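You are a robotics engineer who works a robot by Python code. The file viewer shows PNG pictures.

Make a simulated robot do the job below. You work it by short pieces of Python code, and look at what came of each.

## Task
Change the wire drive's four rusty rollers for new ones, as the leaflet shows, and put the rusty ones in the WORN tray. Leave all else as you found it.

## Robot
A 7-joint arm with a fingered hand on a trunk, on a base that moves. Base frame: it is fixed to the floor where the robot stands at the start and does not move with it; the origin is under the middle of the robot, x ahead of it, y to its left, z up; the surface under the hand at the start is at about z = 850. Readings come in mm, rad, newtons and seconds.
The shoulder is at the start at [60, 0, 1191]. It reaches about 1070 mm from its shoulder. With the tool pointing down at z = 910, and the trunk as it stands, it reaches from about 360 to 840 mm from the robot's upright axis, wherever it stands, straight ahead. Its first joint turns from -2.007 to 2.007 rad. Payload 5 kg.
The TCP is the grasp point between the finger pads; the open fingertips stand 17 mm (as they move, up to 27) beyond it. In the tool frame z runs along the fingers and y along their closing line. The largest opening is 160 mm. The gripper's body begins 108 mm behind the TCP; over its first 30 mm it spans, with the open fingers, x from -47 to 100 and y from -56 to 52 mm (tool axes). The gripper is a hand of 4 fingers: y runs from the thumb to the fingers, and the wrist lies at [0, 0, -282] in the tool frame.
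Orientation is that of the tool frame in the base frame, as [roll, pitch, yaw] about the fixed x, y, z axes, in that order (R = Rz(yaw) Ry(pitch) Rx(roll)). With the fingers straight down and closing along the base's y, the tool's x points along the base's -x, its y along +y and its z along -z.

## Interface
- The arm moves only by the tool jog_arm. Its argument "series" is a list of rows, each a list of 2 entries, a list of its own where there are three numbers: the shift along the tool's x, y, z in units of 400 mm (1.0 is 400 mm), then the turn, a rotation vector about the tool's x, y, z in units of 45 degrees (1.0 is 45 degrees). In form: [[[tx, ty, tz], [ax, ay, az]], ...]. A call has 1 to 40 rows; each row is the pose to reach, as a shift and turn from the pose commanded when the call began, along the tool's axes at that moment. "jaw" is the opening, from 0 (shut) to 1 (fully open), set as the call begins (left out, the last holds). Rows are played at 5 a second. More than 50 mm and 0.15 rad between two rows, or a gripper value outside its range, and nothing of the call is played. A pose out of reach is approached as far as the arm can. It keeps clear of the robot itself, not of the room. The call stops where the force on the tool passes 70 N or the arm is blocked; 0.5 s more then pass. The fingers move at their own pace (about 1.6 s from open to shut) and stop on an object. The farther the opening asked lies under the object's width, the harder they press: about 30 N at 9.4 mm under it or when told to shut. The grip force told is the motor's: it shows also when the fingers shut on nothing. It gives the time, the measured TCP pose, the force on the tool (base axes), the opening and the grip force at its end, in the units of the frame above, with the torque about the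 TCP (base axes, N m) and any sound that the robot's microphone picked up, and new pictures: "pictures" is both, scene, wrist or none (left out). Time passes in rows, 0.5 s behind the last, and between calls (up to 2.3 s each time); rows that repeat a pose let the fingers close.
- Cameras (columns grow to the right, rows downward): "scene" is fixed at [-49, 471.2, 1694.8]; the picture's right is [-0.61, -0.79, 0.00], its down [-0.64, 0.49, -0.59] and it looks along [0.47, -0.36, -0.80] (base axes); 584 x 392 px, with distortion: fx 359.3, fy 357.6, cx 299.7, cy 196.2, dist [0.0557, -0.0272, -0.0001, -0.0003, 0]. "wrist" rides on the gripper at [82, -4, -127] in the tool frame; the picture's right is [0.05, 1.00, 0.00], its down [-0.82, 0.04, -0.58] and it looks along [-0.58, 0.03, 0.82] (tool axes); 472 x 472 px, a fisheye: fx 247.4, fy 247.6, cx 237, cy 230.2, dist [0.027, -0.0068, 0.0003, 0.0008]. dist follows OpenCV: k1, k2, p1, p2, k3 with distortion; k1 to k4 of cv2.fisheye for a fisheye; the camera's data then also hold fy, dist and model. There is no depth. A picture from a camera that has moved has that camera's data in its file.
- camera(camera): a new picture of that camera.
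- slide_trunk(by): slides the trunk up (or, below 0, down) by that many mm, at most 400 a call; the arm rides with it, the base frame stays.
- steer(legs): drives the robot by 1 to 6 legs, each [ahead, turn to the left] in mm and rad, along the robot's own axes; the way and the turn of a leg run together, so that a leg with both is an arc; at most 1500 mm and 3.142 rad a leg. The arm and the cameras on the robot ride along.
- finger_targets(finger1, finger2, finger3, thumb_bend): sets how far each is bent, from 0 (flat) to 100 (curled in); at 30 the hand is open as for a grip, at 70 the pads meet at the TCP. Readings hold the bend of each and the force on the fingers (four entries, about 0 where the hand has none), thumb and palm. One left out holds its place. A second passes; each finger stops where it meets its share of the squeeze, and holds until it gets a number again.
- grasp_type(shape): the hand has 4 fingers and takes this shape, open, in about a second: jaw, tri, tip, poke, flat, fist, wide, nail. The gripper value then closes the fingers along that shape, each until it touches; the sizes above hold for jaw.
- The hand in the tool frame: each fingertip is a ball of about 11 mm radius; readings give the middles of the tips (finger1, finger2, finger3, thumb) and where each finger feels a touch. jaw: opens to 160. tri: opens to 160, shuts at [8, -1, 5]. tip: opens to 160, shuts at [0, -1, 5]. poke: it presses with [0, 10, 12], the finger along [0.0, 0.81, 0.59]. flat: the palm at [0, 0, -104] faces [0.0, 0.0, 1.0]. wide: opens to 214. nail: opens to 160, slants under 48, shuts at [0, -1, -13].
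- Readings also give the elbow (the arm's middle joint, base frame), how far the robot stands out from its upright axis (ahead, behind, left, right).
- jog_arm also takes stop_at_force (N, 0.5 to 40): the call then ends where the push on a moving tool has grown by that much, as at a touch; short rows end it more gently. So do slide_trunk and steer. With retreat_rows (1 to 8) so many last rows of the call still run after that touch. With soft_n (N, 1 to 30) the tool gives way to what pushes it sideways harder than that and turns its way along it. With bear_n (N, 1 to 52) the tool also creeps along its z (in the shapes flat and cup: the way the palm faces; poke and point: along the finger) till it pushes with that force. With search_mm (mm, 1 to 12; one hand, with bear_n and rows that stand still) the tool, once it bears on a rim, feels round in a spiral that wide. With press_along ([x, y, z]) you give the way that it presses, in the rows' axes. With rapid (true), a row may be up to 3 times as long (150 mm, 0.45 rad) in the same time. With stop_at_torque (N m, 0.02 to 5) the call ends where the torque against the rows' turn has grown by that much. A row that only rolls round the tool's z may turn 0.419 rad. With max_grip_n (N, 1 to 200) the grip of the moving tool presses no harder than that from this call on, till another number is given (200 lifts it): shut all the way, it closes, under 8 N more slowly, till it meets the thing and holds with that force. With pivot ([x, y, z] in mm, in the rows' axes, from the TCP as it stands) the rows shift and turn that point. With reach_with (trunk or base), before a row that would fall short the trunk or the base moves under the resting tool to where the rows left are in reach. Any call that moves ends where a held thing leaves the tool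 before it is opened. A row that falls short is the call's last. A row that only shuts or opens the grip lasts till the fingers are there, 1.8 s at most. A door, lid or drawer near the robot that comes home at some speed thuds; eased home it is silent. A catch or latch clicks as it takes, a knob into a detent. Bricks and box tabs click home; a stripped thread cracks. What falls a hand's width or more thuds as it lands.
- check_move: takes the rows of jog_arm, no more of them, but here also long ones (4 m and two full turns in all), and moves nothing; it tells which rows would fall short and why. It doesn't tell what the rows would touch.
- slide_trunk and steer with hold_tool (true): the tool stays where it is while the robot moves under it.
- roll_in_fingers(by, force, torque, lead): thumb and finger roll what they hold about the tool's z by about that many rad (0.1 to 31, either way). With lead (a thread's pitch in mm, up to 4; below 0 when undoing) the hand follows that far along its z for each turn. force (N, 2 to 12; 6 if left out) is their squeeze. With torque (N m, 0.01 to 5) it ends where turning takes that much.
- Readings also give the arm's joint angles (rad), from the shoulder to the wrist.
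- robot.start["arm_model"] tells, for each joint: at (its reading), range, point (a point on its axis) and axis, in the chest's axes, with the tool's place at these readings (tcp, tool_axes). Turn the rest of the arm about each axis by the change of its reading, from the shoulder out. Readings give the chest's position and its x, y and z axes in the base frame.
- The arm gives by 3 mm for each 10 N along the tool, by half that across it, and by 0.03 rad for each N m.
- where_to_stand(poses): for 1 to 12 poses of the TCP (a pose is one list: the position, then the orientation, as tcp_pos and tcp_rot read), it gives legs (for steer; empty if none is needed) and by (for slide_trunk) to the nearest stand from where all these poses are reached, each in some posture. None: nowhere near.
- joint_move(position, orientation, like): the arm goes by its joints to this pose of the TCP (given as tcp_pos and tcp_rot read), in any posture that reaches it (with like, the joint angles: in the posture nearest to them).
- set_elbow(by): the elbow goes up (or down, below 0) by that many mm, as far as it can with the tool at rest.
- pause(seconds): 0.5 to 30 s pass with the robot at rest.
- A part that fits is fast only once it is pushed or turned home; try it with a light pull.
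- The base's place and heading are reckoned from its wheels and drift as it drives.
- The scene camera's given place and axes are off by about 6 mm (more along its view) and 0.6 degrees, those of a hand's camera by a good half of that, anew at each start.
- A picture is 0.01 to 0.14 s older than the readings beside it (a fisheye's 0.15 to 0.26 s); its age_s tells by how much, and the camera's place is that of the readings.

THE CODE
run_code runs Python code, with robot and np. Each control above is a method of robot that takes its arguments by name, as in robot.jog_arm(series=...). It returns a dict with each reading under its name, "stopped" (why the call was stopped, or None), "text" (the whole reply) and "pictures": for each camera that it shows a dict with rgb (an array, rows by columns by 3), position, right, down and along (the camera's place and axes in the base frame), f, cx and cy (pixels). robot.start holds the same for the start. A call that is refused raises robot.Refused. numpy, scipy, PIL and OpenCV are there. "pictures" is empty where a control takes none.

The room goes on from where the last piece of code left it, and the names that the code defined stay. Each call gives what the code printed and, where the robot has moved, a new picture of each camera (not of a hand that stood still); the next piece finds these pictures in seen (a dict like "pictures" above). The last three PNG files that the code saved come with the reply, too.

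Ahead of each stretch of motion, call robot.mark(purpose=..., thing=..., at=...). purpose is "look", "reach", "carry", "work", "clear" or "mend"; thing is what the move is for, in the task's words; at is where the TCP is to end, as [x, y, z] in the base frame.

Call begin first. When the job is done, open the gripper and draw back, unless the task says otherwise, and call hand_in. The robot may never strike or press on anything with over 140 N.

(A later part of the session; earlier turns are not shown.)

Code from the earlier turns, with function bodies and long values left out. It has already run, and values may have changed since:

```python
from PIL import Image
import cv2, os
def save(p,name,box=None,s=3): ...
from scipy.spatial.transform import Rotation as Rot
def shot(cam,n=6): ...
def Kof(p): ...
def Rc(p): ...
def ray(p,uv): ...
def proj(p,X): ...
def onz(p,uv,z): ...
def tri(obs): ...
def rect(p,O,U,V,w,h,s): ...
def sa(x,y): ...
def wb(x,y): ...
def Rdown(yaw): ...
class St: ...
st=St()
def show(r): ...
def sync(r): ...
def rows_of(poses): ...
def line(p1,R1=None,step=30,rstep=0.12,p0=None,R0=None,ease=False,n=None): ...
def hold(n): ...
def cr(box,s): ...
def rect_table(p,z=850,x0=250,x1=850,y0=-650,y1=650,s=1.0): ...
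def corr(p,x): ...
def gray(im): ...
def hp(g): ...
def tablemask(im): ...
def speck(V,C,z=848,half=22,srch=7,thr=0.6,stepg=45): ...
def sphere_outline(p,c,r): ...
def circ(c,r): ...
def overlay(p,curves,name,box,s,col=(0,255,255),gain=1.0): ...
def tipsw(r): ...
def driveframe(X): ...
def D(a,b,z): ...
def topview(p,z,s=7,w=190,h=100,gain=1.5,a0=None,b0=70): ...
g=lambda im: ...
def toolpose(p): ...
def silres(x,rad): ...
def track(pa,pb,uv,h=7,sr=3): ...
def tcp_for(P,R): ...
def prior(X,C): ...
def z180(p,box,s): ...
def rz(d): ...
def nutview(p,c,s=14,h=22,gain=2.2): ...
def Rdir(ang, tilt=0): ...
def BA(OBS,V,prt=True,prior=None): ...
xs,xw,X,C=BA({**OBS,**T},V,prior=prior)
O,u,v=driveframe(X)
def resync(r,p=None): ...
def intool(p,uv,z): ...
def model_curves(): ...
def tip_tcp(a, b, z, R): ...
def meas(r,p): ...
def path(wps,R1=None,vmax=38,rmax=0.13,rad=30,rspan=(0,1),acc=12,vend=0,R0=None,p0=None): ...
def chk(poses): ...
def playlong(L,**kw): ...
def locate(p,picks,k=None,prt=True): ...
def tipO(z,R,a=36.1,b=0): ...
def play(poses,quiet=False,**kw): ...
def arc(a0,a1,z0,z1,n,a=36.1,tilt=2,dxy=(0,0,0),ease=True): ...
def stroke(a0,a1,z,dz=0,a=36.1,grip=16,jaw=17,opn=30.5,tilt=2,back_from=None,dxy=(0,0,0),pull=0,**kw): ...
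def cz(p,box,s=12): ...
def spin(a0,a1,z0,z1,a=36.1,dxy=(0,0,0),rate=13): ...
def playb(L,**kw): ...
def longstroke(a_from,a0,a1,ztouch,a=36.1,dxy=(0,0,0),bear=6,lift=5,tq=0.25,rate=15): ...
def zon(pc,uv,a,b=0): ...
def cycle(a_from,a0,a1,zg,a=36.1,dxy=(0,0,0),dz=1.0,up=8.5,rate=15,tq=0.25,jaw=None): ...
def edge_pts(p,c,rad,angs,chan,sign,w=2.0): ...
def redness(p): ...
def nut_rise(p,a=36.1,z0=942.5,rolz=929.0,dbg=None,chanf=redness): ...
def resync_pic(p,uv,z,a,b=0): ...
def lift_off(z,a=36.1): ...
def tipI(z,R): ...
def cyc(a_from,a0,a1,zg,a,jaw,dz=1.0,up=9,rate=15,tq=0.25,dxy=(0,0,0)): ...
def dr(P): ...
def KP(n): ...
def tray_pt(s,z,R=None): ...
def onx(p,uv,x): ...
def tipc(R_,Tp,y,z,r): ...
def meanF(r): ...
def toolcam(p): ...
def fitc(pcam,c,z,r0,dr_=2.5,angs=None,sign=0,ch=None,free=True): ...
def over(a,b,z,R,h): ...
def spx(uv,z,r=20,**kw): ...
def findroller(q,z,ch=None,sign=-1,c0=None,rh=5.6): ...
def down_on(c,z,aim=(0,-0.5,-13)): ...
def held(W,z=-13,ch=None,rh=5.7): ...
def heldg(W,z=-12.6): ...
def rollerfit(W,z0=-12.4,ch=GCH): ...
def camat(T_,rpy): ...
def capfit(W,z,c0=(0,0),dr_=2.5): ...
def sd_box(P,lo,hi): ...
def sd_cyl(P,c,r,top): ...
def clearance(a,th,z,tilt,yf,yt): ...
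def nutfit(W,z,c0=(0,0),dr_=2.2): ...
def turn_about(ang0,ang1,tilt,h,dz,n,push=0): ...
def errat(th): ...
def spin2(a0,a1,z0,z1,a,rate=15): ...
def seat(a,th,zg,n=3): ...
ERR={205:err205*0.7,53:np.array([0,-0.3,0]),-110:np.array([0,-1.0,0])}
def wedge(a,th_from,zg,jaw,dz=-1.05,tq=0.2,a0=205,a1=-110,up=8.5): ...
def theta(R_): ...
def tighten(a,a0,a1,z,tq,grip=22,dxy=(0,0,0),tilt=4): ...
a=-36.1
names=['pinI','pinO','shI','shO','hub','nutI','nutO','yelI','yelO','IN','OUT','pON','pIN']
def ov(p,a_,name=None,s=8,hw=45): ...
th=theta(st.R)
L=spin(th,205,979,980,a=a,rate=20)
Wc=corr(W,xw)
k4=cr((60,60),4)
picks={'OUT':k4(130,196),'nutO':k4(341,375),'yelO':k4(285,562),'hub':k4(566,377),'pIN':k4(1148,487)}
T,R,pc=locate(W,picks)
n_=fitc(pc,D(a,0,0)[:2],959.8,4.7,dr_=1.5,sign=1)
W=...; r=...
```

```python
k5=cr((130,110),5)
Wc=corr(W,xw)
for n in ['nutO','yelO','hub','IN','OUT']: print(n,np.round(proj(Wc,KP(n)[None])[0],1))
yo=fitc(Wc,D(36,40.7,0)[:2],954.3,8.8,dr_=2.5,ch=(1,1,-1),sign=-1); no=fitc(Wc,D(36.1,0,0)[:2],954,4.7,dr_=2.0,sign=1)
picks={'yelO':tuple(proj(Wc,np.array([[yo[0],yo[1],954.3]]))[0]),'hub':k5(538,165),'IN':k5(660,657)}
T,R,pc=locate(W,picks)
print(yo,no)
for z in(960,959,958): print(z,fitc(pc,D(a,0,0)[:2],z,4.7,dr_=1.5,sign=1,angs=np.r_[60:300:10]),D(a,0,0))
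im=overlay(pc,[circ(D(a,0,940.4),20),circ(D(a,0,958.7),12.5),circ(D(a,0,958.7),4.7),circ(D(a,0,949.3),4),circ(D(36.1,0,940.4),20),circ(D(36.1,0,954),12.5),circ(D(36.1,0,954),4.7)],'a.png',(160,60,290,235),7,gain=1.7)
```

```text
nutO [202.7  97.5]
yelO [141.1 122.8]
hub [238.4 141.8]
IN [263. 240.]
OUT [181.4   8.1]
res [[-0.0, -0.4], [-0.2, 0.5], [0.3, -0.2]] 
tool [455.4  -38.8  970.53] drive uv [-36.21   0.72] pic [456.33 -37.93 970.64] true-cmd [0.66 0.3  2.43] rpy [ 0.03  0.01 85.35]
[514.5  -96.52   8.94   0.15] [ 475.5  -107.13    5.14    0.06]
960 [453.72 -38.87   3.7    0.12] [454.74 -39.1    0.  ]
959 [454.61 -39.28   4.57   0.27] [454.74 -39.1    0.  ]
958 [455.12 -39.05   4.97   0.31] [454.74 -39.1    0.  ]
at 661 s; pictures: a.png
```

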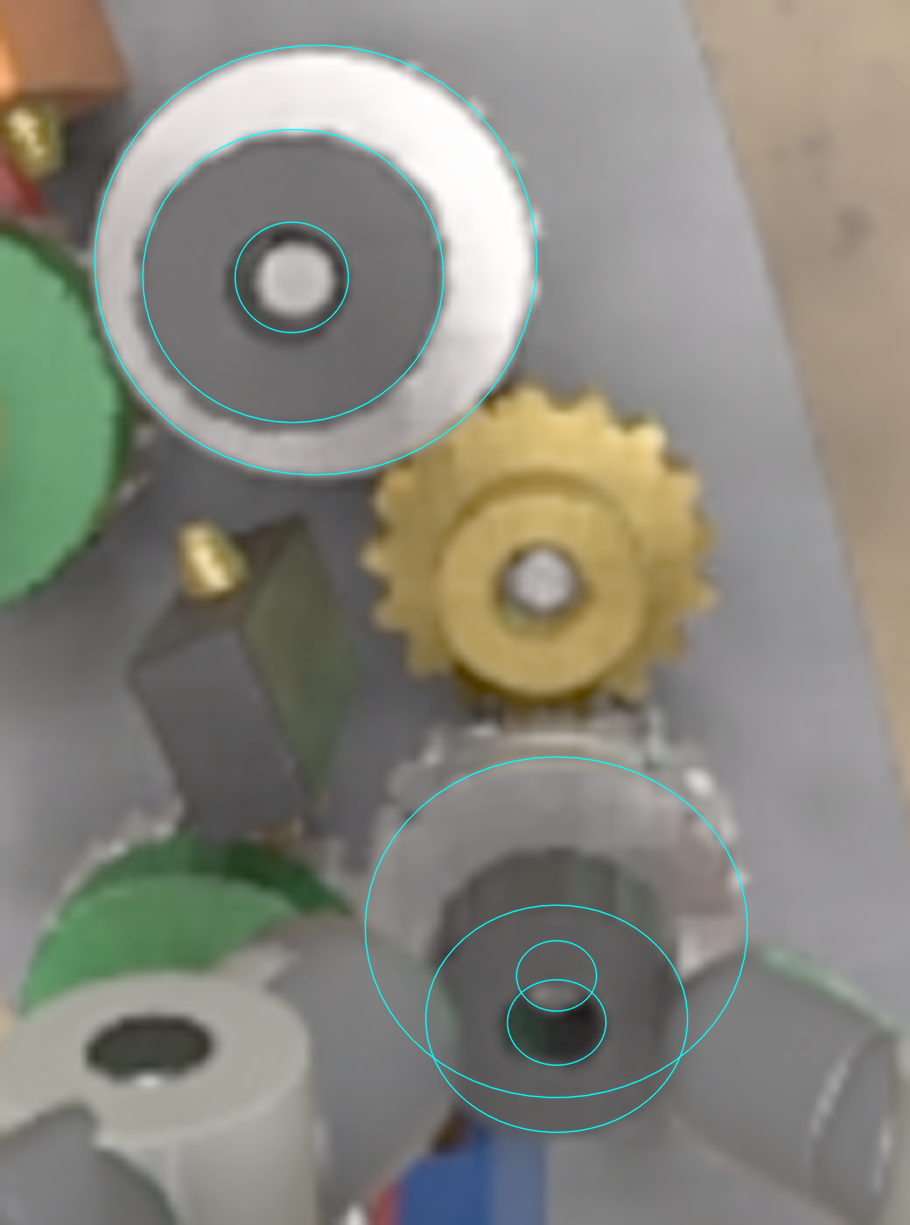

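```python
ERR[-110]=np.array([0.7,0.1,0]); ERR[205]=np.array([0.9,0.3,0])
for zg in(968.3,967.3):
    r=wedge(a,-110,zg,15.5)
    print('--',zg,theta(Rot.from_euler('xyz',r['tcp_rot'])))
    if r['stopped'] or not 3<r['contact_force'][2]<15: break
W=shot('wrist',8); save(g(W['rgb']),'a.png',(190,160,290,240),10)
```

```text
t 662.1 pos [456.  -37.9 975.5] F [-2.1  0.1 -0.3] Tz 0.02 w 18.3 ff [0.0, 2.0, 0.1, 0.1, 0.0, 0.0] [None, [-0.4, 13.2, 16.2], None, None] None []
t 666.6 pos [454.8 -37.5 972. ] F [-2.1  0.4  9.7] Tz 0.0 w 17.6 ff [0.1, 6.9, 0.0, 0.0, 5.6, 0.0] [None, [0.3, 13.8, 12.3], None, [0.4, -12.9, 11.8]] None []
t 671.6 pos [453.3 -38.  970.1] F [-0.4 -0.6  8.5] Tz 0.0 w 18.5 ff [0.0, 6.8, 0.0, 0.0, 5.5, 0.0] [None, [1.5, 13.5, 12.3], None, [-0.7, -12.7, 12.2]] None []
-- 968.3 -110.00878129494649
t 672.4 pos [454.5 -36.7 975.2] F [-0.7  0.2  0.1] Tz -0.02 w 20.0 ff [0.0, 0.0, 0.0, 0.0, 0.0, 0.1] None None []
t 676.9 pos [454.6 -36.9 970.5] F [-1.7  0.9  8.9] Tz 0.01 w 18.0 ff [0.0, 7.5, 0.0, 0.1, 5.4, 0.2] [None, [-1.1, 11.8, 11.6], None, [1.9, -13.3, 12.3]] None []
t 681.9 pos [454.8 -37.6 969.9] F [-0.6  0.  12.2] Tz 0.04 w 17.6 ff [0.0, 8.6, 0.0, 0.1, 6.4, 0.1] [None, [-0.5, 12.5, 11.1], None, [1.1, -12.7, 12.1]] None []
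-- 967.3 -110.18101241394969
at 682 s; pictures: scene, wrist, a.png
```

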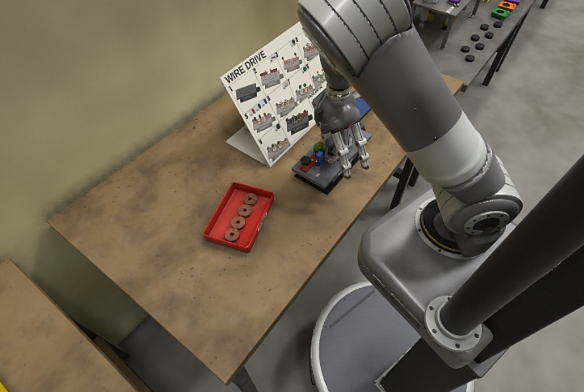

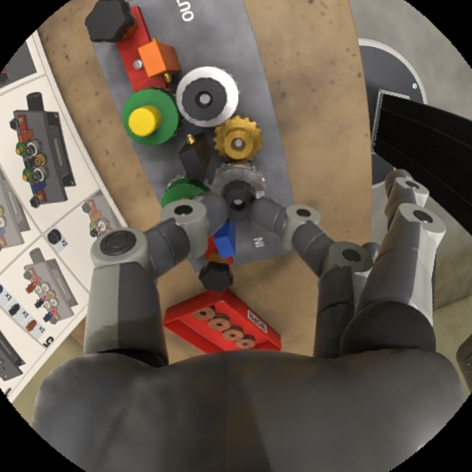

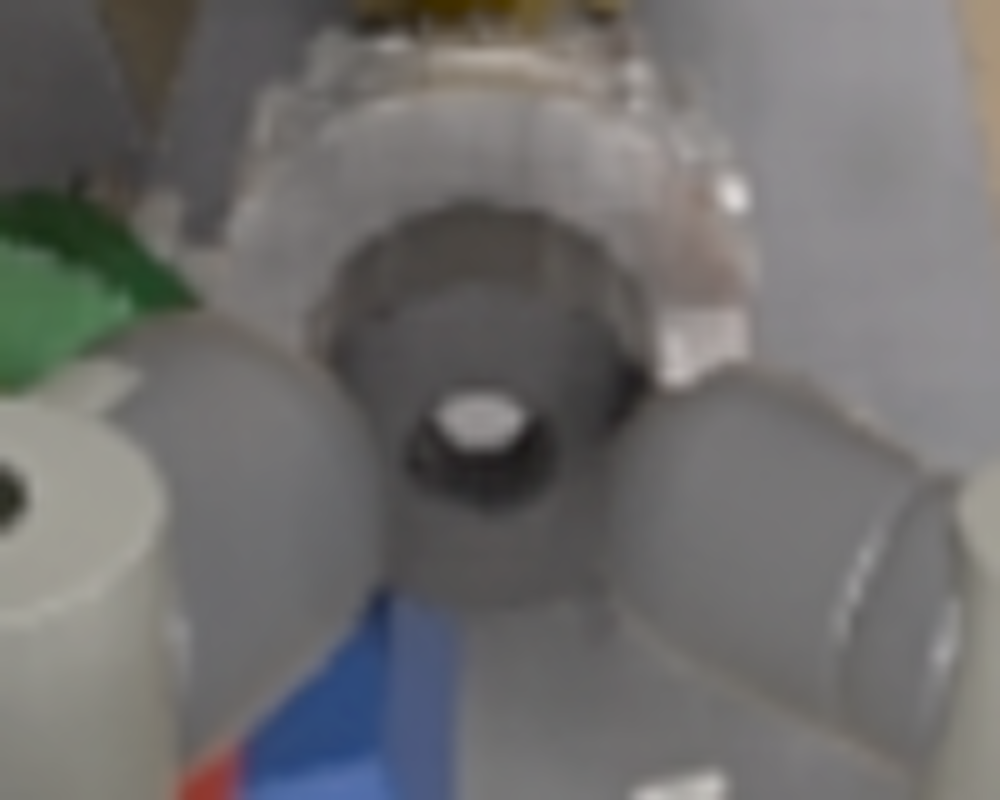

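```python
print(r['fingertips'], r['bend'])
def loc110(W):
    Wc=corr(W,xw)
    yo=fitc(Wc,D(36,40.7,0)[:2],954.3,8.8,dr_=3,ch=(1,1,-1),sign=-1); yo=fitc(Wc,yo[:2],954.3,8.8,dr_=1.5,ch=(1,1,-1),sign=-1)
    no=fitc(Wc,D(36.1,0,0)[:2],954,12.5,dr_=2.5,sign=1); no=fitc(Wc,no[:2],954,12.5,dr_=1.2,sign=1)
    go=fitc(Wc,D(36,40.7,0)[:2],940.4,20,dr_=3,ch=(-1,2,-1),sign=-1)
    P=lambda c,z: tuple(proj(Wc,np.array([[c[0],c[1],z]]))[0])
    print(yo,no,go)
    return locate(W,{'yelO':P(yo,954.3),'nutO':P(no,954),(36,40.7,940.4):P(go,940.4)})
T,R,pc=loc110(W)
im=overlay(pc,[circ(D(a,0,940.4),20),circ(D(a,0,956.6),12.5),circ(D(a,0,956.6),5),circ(D(a,0,949.3),3.3)],'a.png',(190,160,290,240),10,gain=1.7)
```

```text
[[30.0, 104.9, 0.5], [-0.5, 17.2, 5.0], [-29.9, 104.0, 0.4], [0.5, -19.5, 2.9]] [18.0, 67.0, 19.0, 66.0]
[511.23 -99.51   8.88   0.07] [ 471.99 -108.99   12.87    0.23] [511.   -99.63  19.75   0.05]
res [[0.2, 0.7], [-0.3, -1.2], [0.2, 0.7]] 
tool [456.1  -38.19 970.89] drive uv [-36.62   1.55] pic [454.99 -38.92 968.85] true-cmd [2.06 1.01 4.64] rpy [-0.27 -0.13 85.74]
at 682 s; pictures: a.png
```

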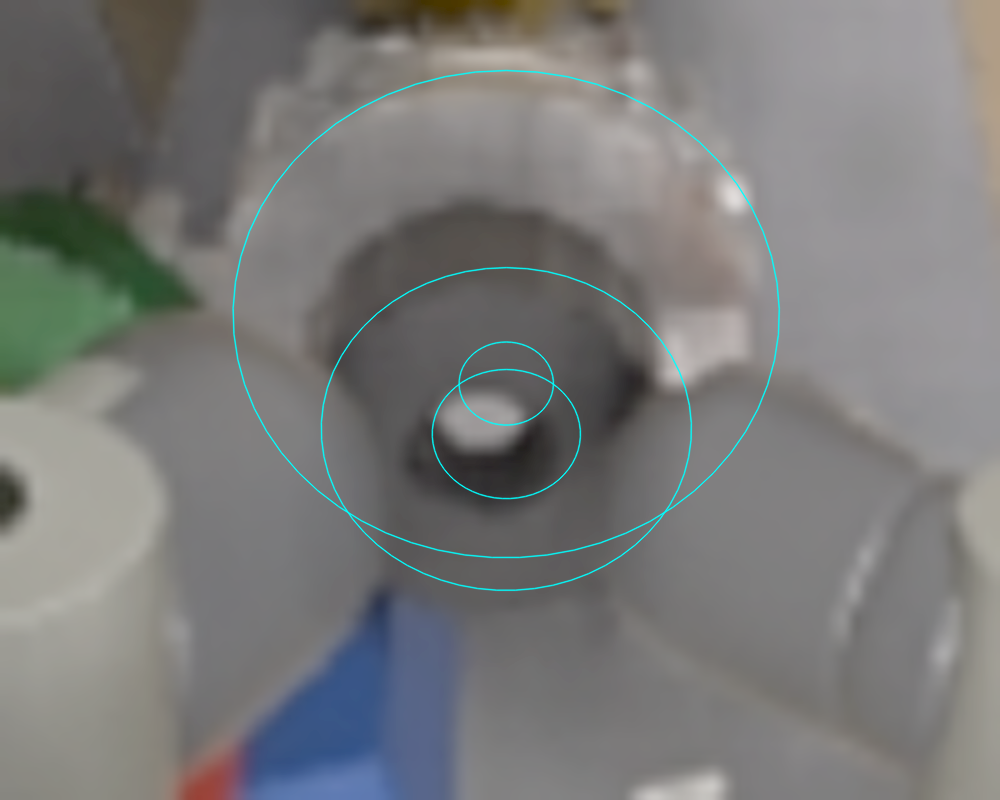

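```python
def wedge2(a,th_from,zg,jaw,dz=-1.05,tq=0.15,a0=205,a1=-110,up=10.5,opn=True):
    if opn:
        r=play(line(np.r_[st.p[:2],zg+up],n=2),quiet=True,jaw=(jaw+4.5)/160)
        L=spin2(th_from,a0,st.p[2],zg+up,a,rate=21)
        r=play(L,quiet=True,jaw=jaw/160,max_grip_n=12)
        e,R_=L[-1]; pre=[]
    else:
        pre=line(np.r_[st.p[:2],zg+up],n=2); L=spin2(th_from,a0,zg+up,zg+up,a,rate=21); e,R_=L[-1]; pre=pre+L
    r=play(pre+[(e-[0,0,up*f_],R_) for f_ in(0.5,0.85,1.0)],quiet=True); print(r['fingertips'])
    S_=spin2(a0,a1,zg,zg+dz,a)
    r=play(S_+[S_[-1]],stop_at_torque=tq,quiet=True); print(r['fingertips'],theta(Rot.from_euler('xyz',r['tcp_rot'])))
    return r
r=wedge2(a,-110,966.5,15.5)
W=shot('wrist',8); save(g(W['rgb']),'a.png',(190,160,290,240),10)
```

```text
t 682.8 pos [455.1 -37.  976.7] F [ 0.1 -0.4  0.1] Tz -0.02 w 20.0 ff [0.0, 0.0, 0.0, 0.1, 0.2, 0.1] None None []
t 686.7 pos [455.5 -37.8 977. ] F [-0.4  0.4 -1.3] Tz 0.01 w 16.7 ff [0.0, 0.0, 0.1, 0.0, 0.1, 0.0] None None []
t 687.8 pos [454.8 -37.9 968.4] F [-1.5  1.3  9. ] Tz -0.04 w 17.5 ff [0.0, 6.5, 0.1, 0.0, 3.2, 0.0] [None, [0.6, 11.3, 11.9], None, [-1.0, -13.1, 12.3]] None []
[[30.0, 123.8, -14.7], [0.2, 17.9, 6.3], [-30.0, 121.2, -12.0], [0.0, -20.9, 3.5]]
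t 692.9 pos [454.6 -37.3 968.7] F [-0.8 -1.1  8.9] Tz 0.01 w 17.3 ff [0.0, 7.3, 0.0, 0.0, 4.8, 0.0] [None, [-0.2, 12.1, 12.6], None, [0.3, -12.9, 12.5]] None []
[[30.1, 102.9, -0.3], [0.4, 16.8, 4.9], [-29.7, 102.7, 0.0], [0.3, -19.7, 2.8]] -110.12433416985553
at 693 s; pictures: scene, wrist, a.png
```

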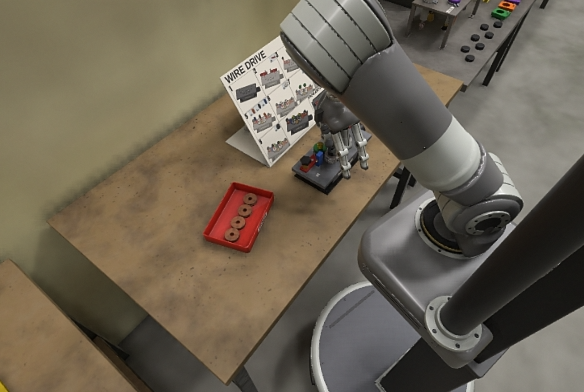

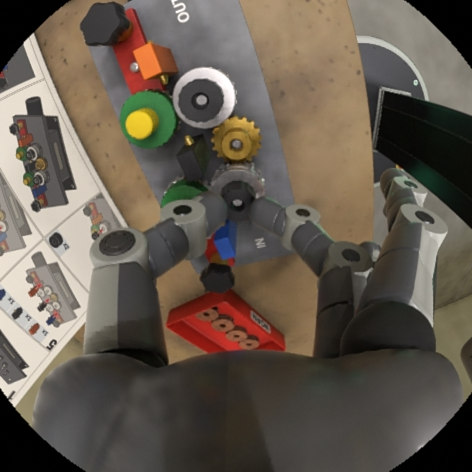

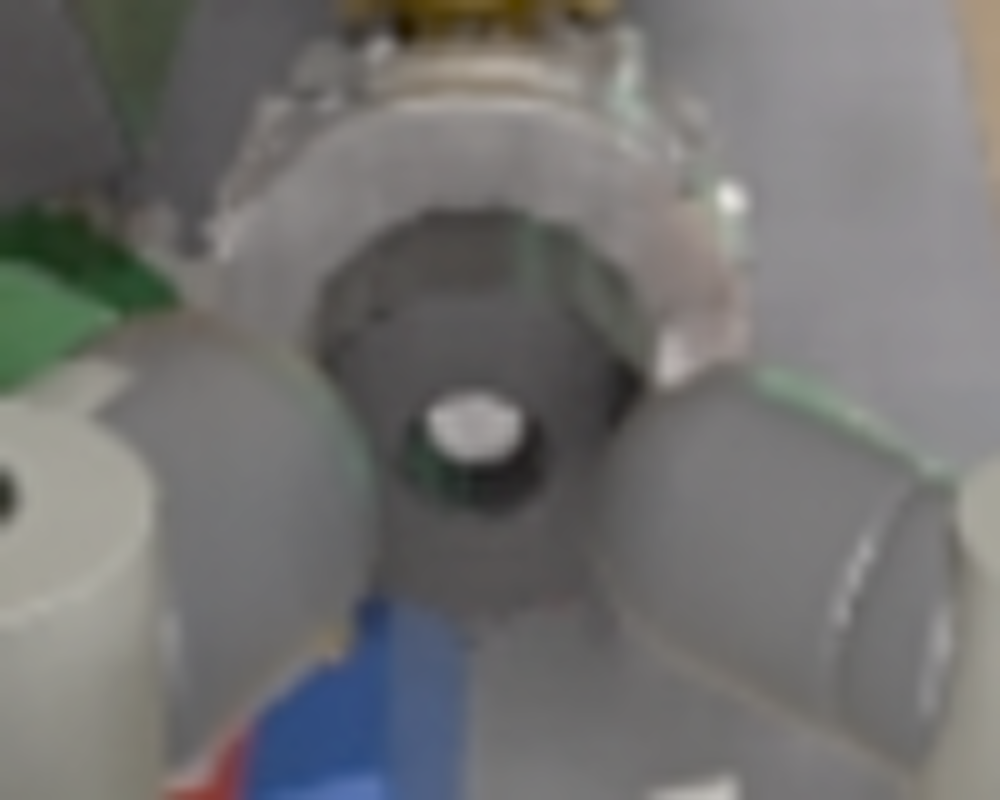

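```python
print(r['elbow'],r['joint angles'])
r=wedge(a,-110,965.5,15.2,tq=0.13,up=10)
print(r['fingertips'],theta(Rot.from_euler('xyz',r['tcp_rot'])),r['ft_torque'],r['elbow'],r['joint angles'])
W=shot('wrist',8); save(g(W['rgb']),'a.png',(190,160,290,240),10)
```

```text
[233.4, 200.6, 1474.9] [-1.002, 0.714, -1.299, 2.276, 0.665, 1.044, 2.018]
t 693.8 pos [454.1 -36.6 975.7] F [-0.5  0.3  0. ] Tz -0.03 w 19.5 ff [0.0, 0.1, 0.0, 0.0, 0.1, 0.0] None None []
t 698.3 pos [453.  -38.3 969.6] F [-0.4  1.  11.1] Tz 0.0 w 17.5 ff [0.0, 7.3, 0.0, 0.0, 4.7, 0.0] [None, [0.1, 12.8, 12.1], None, [-0.4, -13.7, 12.4]] None []
t 703.6 pos [452.6 -36.9 969.9] F [-4.3  1.4 14.9] Tz 0.12 w 16.8 ff [0.0, 9.5, 0.0, 0.0, 6.4, 0.0] [None, [0.0, 11.1, 14.0], None, [-0.1, -14.2, 13.7]] None []
[[29.7, 105.3, -1.0], [-0.7, 14.6, 3.6], [-30.8, 105.5, -1.2], [0.2, -14.6, 0.3]] -109.77948358114821 [0.0, 0.08, 0.12] [235.1, 218.7, 1461.8] [-1.028, 0.777, -1.347, 2.274, 0.696, 1.112, 1.951]
at 704 s; pictures: scene, wrist, a.png
```

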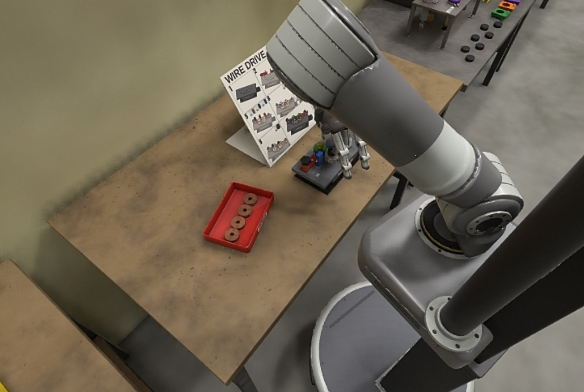

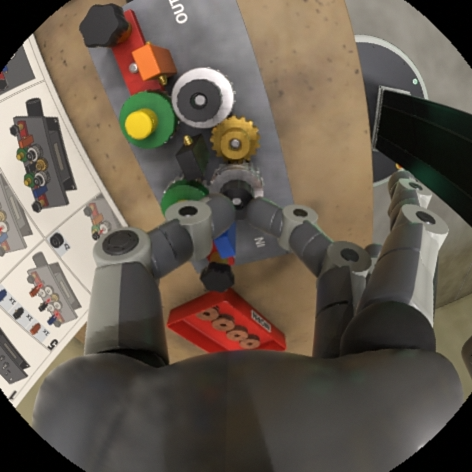

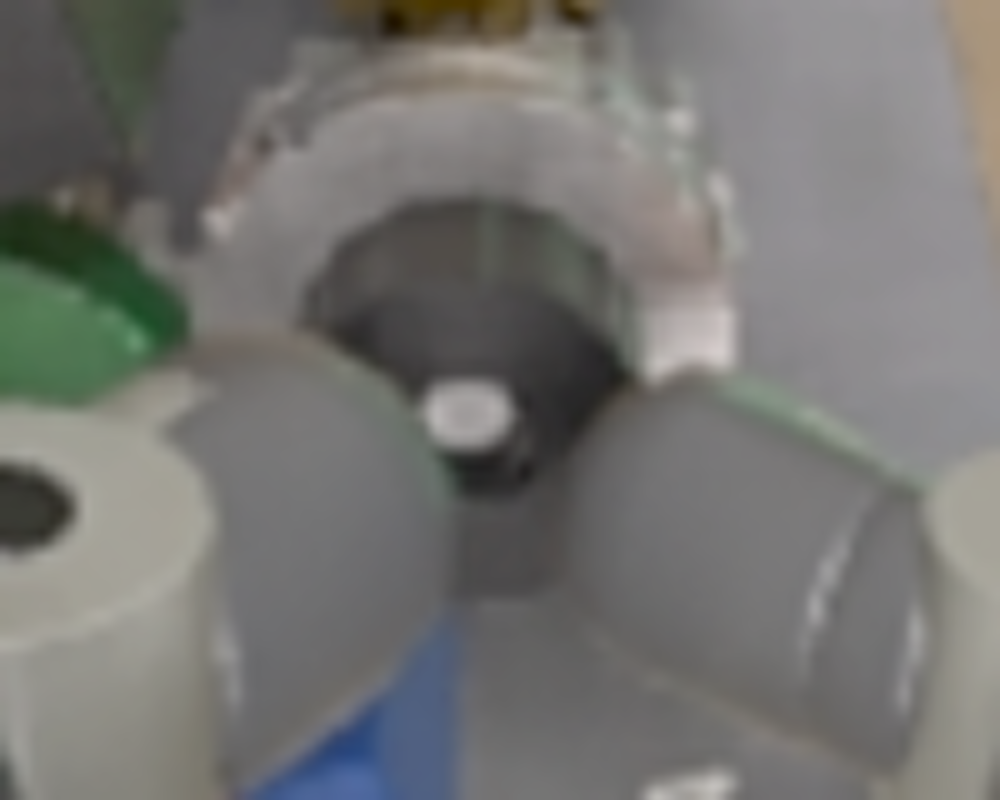

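```python
r=play(line(np.r_[st.p[:2],975],n=2),quiet=True,jaw=29.5/160)
L=spin2(-110,73,975,974,a,rate=21)
n=len(L); L=[(q[0]+(tip_tcp(a,0,974,Rdir(73,4))-D(a,0,974))*((i+1)/n),q[1]*Rot.from_euler('x',-4*(i+1)/n,degrees=True)) for i,q in enumerate(L)]
r=play(L+[L[-1]]*2,quiet=True)
W=shot('wrist',8); Wc=corr(W,xw)
for n in names: print(n,np.round(proj(Wc,KP(n)[None])[0],1))
save(g(W['rgb']),'a.png',(130,70,350,310),5)
```

```text
t 704.5 pos [453.3 -36.8 974.8] F [ 0.9  0.6 -0.1] Tz -0.02 w 29.9 ff [0.1, 0.0, 0.1, 0.2, 0.1, 0.0] None None []
t 707.3 pos [455.4 -37.1 974.1] F [-0.7 -0.3  0.1] Tz -0.01 w 30.3 ff [0.0, 0.0, 0.0, 0.0, 0.1, 0.1] None None []
pinI [290.4 185.7]
pinO [300.4 257.8]
shI [234.9 200.1]
shO [255.8 269.7]
hub [233.7 234.5]
nutI [235.3 203.3]
nutO [256.5 273.4]
yelI [292.8 189.2]
yelO [302.4 262.2]
IN [205.6  98. ]
OUT [262.1 286.9]
pON [235.  304.6]
pIN [146.   87.3]
at 707 s; pictures: scene, wrist, a.png
```

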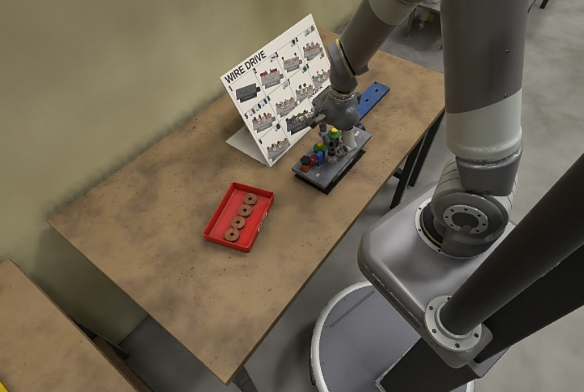

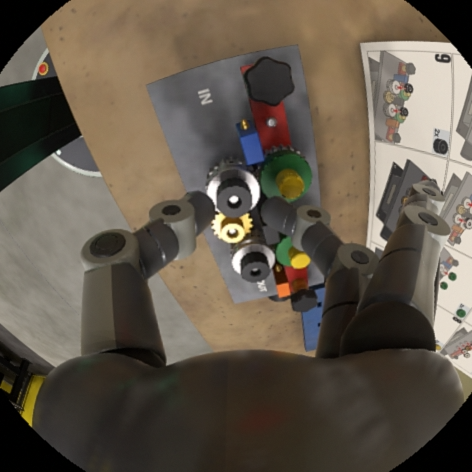

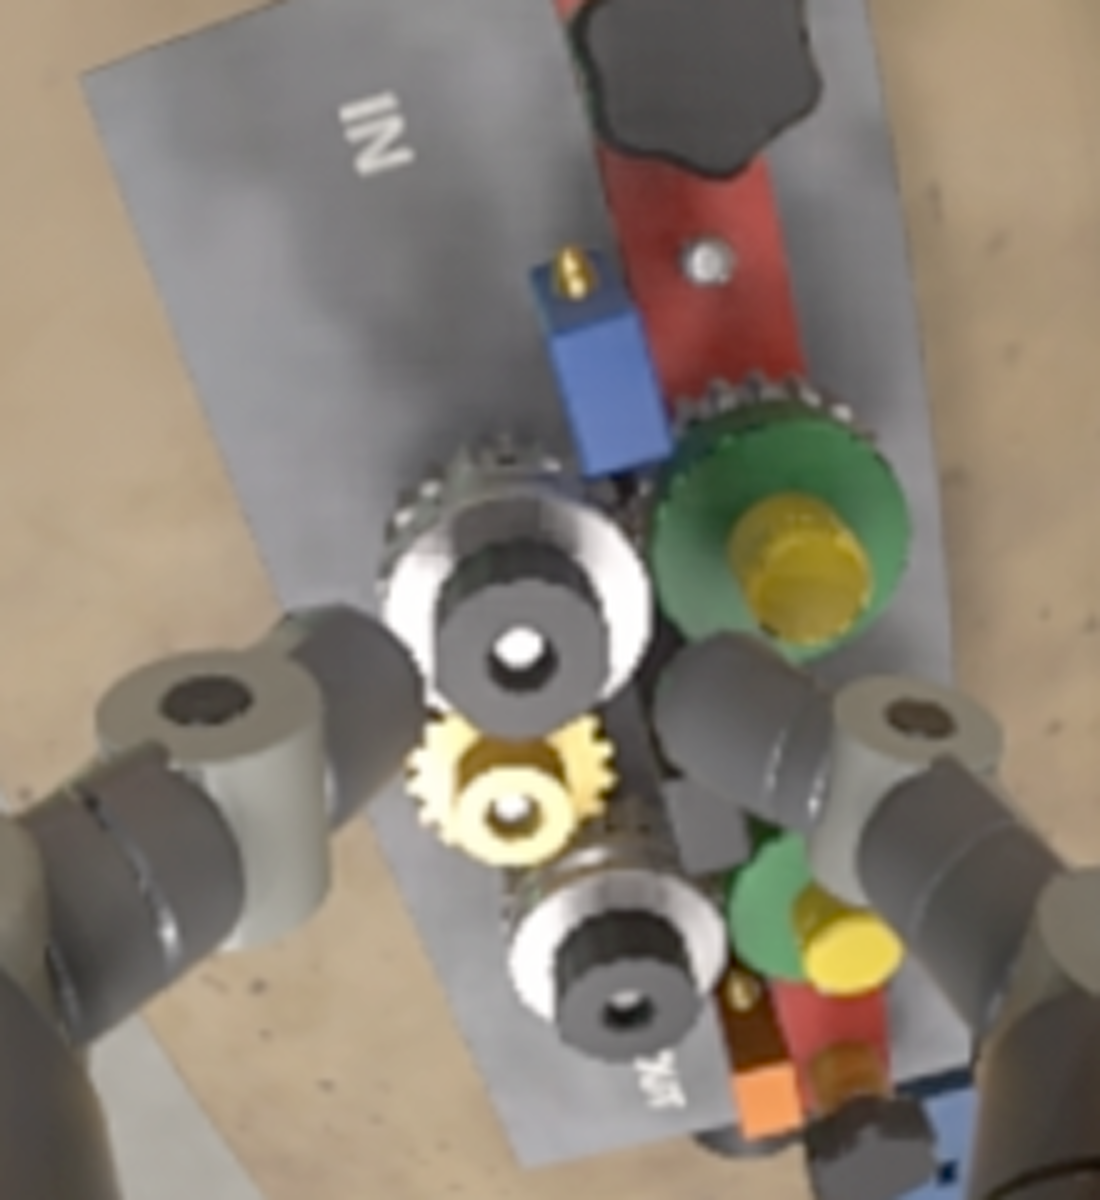

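```python
k5=cr((130,70),5)
picks={'pIN':k5(80,76),'IN':k5(376,134),'yelI':k5(808,591),'yelO':k5(854,956),'nutO':k5(627,1011),'hub':k5(512,812),'pON':k5(526,1167)}
T,R,pc=locate(W,picks)
for z in(954,955): print(z,fitc(pc,D(a,0,0)[:2],z,5,dr_=1.2,sign=1,angs=np.r_[0:360:10]),D(a,0,0))
overlay(pc,[circ(D(a,0,940.4),20),circ(D(a,0,954),12.5),circ(D(a,0,954),5),circ(D(a,0,940.4),12.5),circ(D(36.1,0,940.4),20),circ(D(36.1,0,954),12.5),circ(D(36.1,0,940.4),12.5)],'a.png',(195,150,305,295),8,gain=1.5)
print(st.p, tip_tcp(a,0,961.5,Rdir(72,4)))
```

```text
res [[-0.1, 0.6], [-0.1, -0.2], [0.0, -0.5], [0.6, -0.1], [0.0, -0.2], [0.3, 0.5], [-0.9, 0.0]] 
tool [456.37 -38.74 973.17] drive uv [-36.01   1.67] pic [455.3  -37.68 972.05] true-cmd [ 1.92  0.41 -0.83] rpy [  3.97  -0.06 -91.33]
954 [454.77 -38.99   5.43   0.23] [454.74 -39.1    0.  ]
955 [454.7  -38.44   5.4    0.24] [454.74 -39.1    0.  ]
[454.45 -39.15 974.  ] [454.69 -39.09 961.5 ]
at 707 s; pictures: a.png
```

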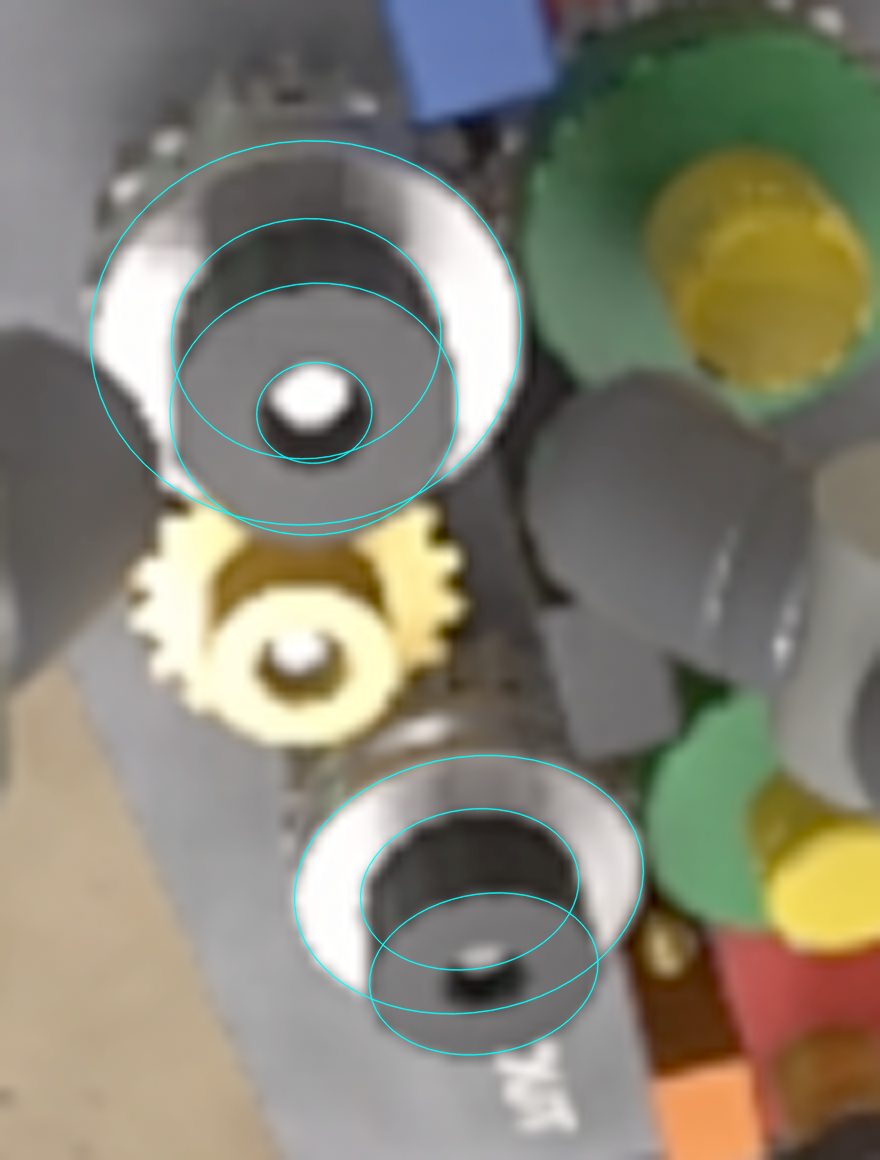

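```python
st.p=T.copy(); st.R=R
th=theta(st.R)
L=arc(th,70,st.p[2],961.2,4,a=a,tilt=4)
r=play(L,jaw=28.5/160,stop_at_force=4,quiet=True)
if not r['stopped']:
    r=play(hold(3),jaw=14/160,max_grip_n=24,quiet=True); print(r['gripper_force'],r['ft_torque'],r['fingertips'])
    L=arc(70,49,961.2,961.1,9,a=a,tilt=4,ease=False)
    r=play(L,stop_at_torque=0.3); print('theta',theta(Rot.from_euler('xyz',r['tcp_rot'])))
W=shot('wrist',8); save(g(W['rgb']),'a.png',(180,150,330,270),7)
```

```text
t 708.5 pos [455.  -37.3 961.4] F [-0.6 -1.3  1.1] Tz -0.01 w 30.3 ff [0.0, 0.5, 0.0, 0.1, 0.0, 0.1] [None, [7.0, 33.1, 9.5], None, None] None []
t 709.8 pos [455.3 -37.3 961.5] F [ 1.8 -0.2 -0.4] Tz -0.03 w 22.3 ff [0.0, 21.4, 0.0, 0.1, 20.3, 0.0] [None, [0.9, 13.6, 6.0], None, [-0.2, -12.5, 4.4]] None []
23.5 [-0.01, 0.01, -0.03] [[29.6, 110.0, -2.4], [0.9, 19.8, 5.9], [-30.5, 111.1, -3.7], [0.0, -20.7, 2.8]]
t 713.5 pos [455.1 -37.4 961.8] rpy [   4.16    0.34 -115.48] F [0.  0.4 1.5] T [ 0.01 -0.01  0.22] w 21.9 gf 23.9 ff [0.1, 21.4, 0.0, 0.0, 21.4, 0.0] stop None
   | touch: [-, [0.7, 12.4, 6.8], -, [1.2, -12.1, 5.1]]
   | joints allow a turn about the tool's z of: [4.538, -4.014]
theta 49.018662463187574
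at 714 s; pictures: scene, wrist, a.png
```

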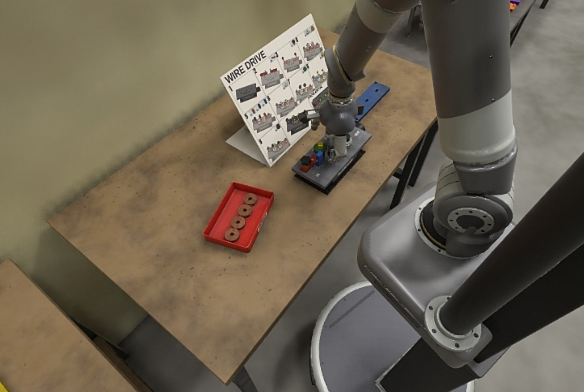

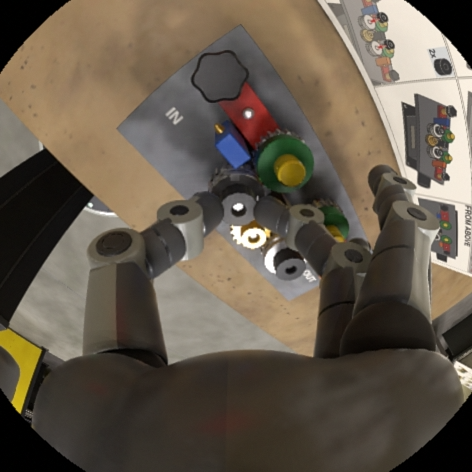

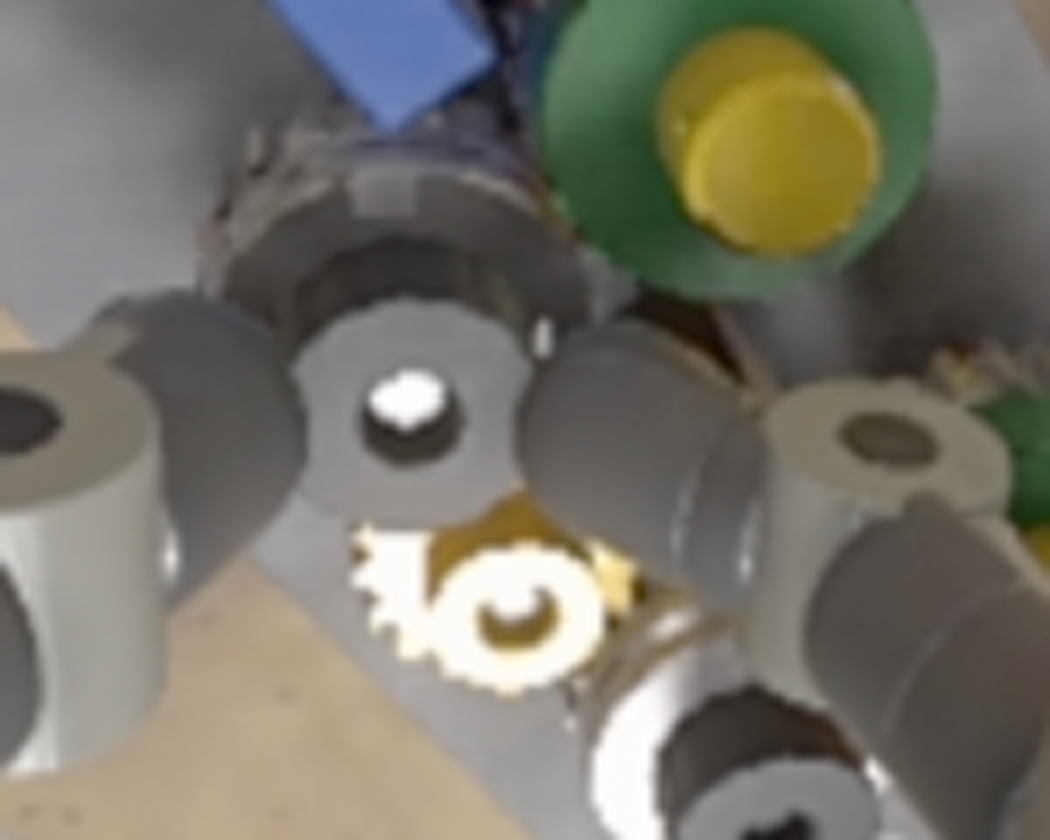

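```python
r=play(hold(2)+arc(49,68,961.1,961.2,3,a=a,tilt=4),jaw=27.5/160,quiet=True)
r=play(hold(3),jaw=14/160,max_grip_n=26,quiet=True); print(r['gripper_force'],r['ft_torque'])
L=arc(68,49,961.2,961.1,9,a=a,tilt=4,ease=False)
r=play(L,stop_at_torque=0.32); print('theta',theta(Rot.from_euler('xyz',r['tcp_rot'])))
W=shot('wrist',8); save(g(W['rgb']),'a.png',(180,150,330,270),7)
```

```text
t 715.4 pos [454.5 -37.  961.4] F [ 1.1 -0.4  0.4] Tz -0.01 w 27.9 ff [0.0, 0.9, 0.0, 0.0, 0.0, 0.0] [None, [-0.2, 13.5, 7.3], None, None] None []
t 716.5 pos [453.5 -37.5 960.7] F [0.9 0.3 0.2] Tz 0.02 w 23.2 ff [0.1, 22.1, 0.0, 0.0, 21.6, 0.0] [None, [-0.2, 13.7, 6.6], None, [-0.8, -12.4, 3.9]] None []
26.0 [0.0, -0.02, 0.02]
t 719.4 pos [453.2 -37.8 962.4] rpy [   4.33    0.23 -115.31] F [-0.8  0.7  3.8] T [-0.03 -0.05  0.22] w 22.8 gf 25.7 ff [0.1, 22.6, 0.0, 0.0, 22.2, 0.1] stop None
   | touch: [-, [-0.4, 12.6, 6.6], -, [1.0, -12.3, 4.8]]
   | joints allow a turn about the tool's z of: [4.538, -4.014]
theta 49.19819150697514
at 719 s; pictures: scene, wrist, a.png
```

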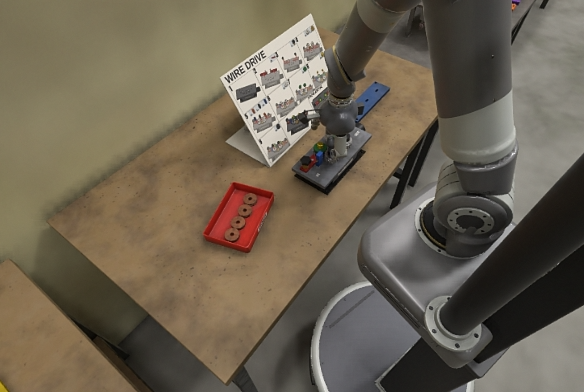

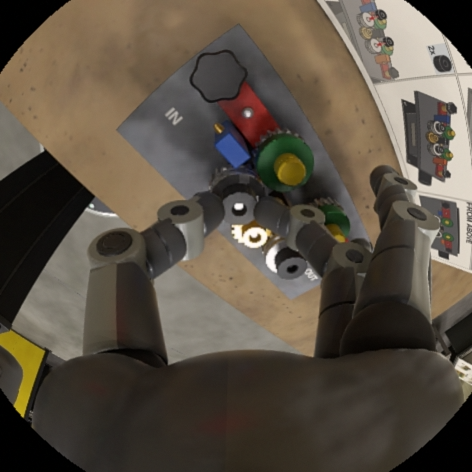

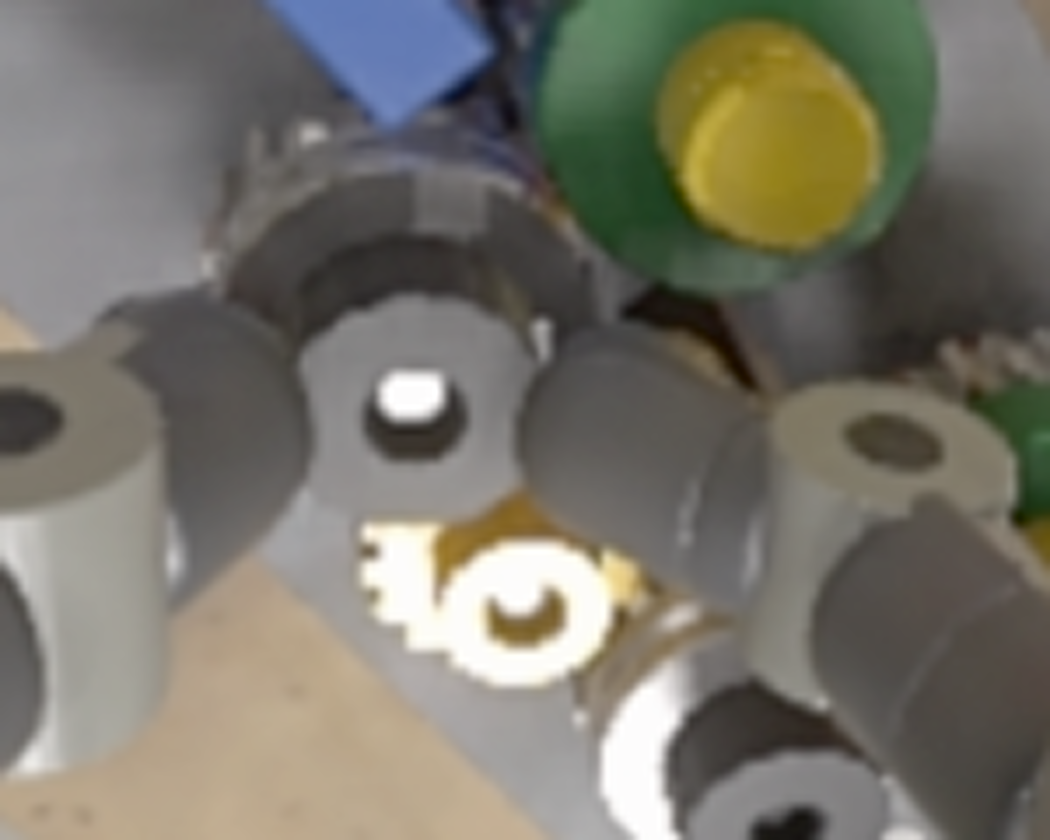

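```python
pc_before=pc; W_t2=W
Wc=corr(W,xw)
k7=cr((180,150),7)
yi=fitc(Wc,D(-36,40.7,0)[:2],954.3,8.8,dr_=2.5,ch=(1,1,-1),sign=-1)
save(g(W['rgb']),'b.png',(100,20,350,320),4)
def rect(p,c,z,hw=32,s=10):
    xs=np.arange(-hw,hw,1/s); A,B=np.meshgrid(xs,-xs)
    P=O[None,None,:]*[1,1,0]+(A[...,None]+c[0])*u+(B[...,None]+c[1])*v; P[...,2]=z
    uv=proj(p,P.reshape(-1,3)).reshape(A.shape+(2,)).astype(np.float32)
    return g(cv2.remap(p['rgb'],uv[...,0],uv[...,1],cv2.INTER_CUBIC))
Image.fromarray(np.hstack([rect(pc_before,(0,-10),928),rect(Wc,(0,-10),928)])).save('a.png')
```

```text
at 719 s; pictures: b.png, a.png
```

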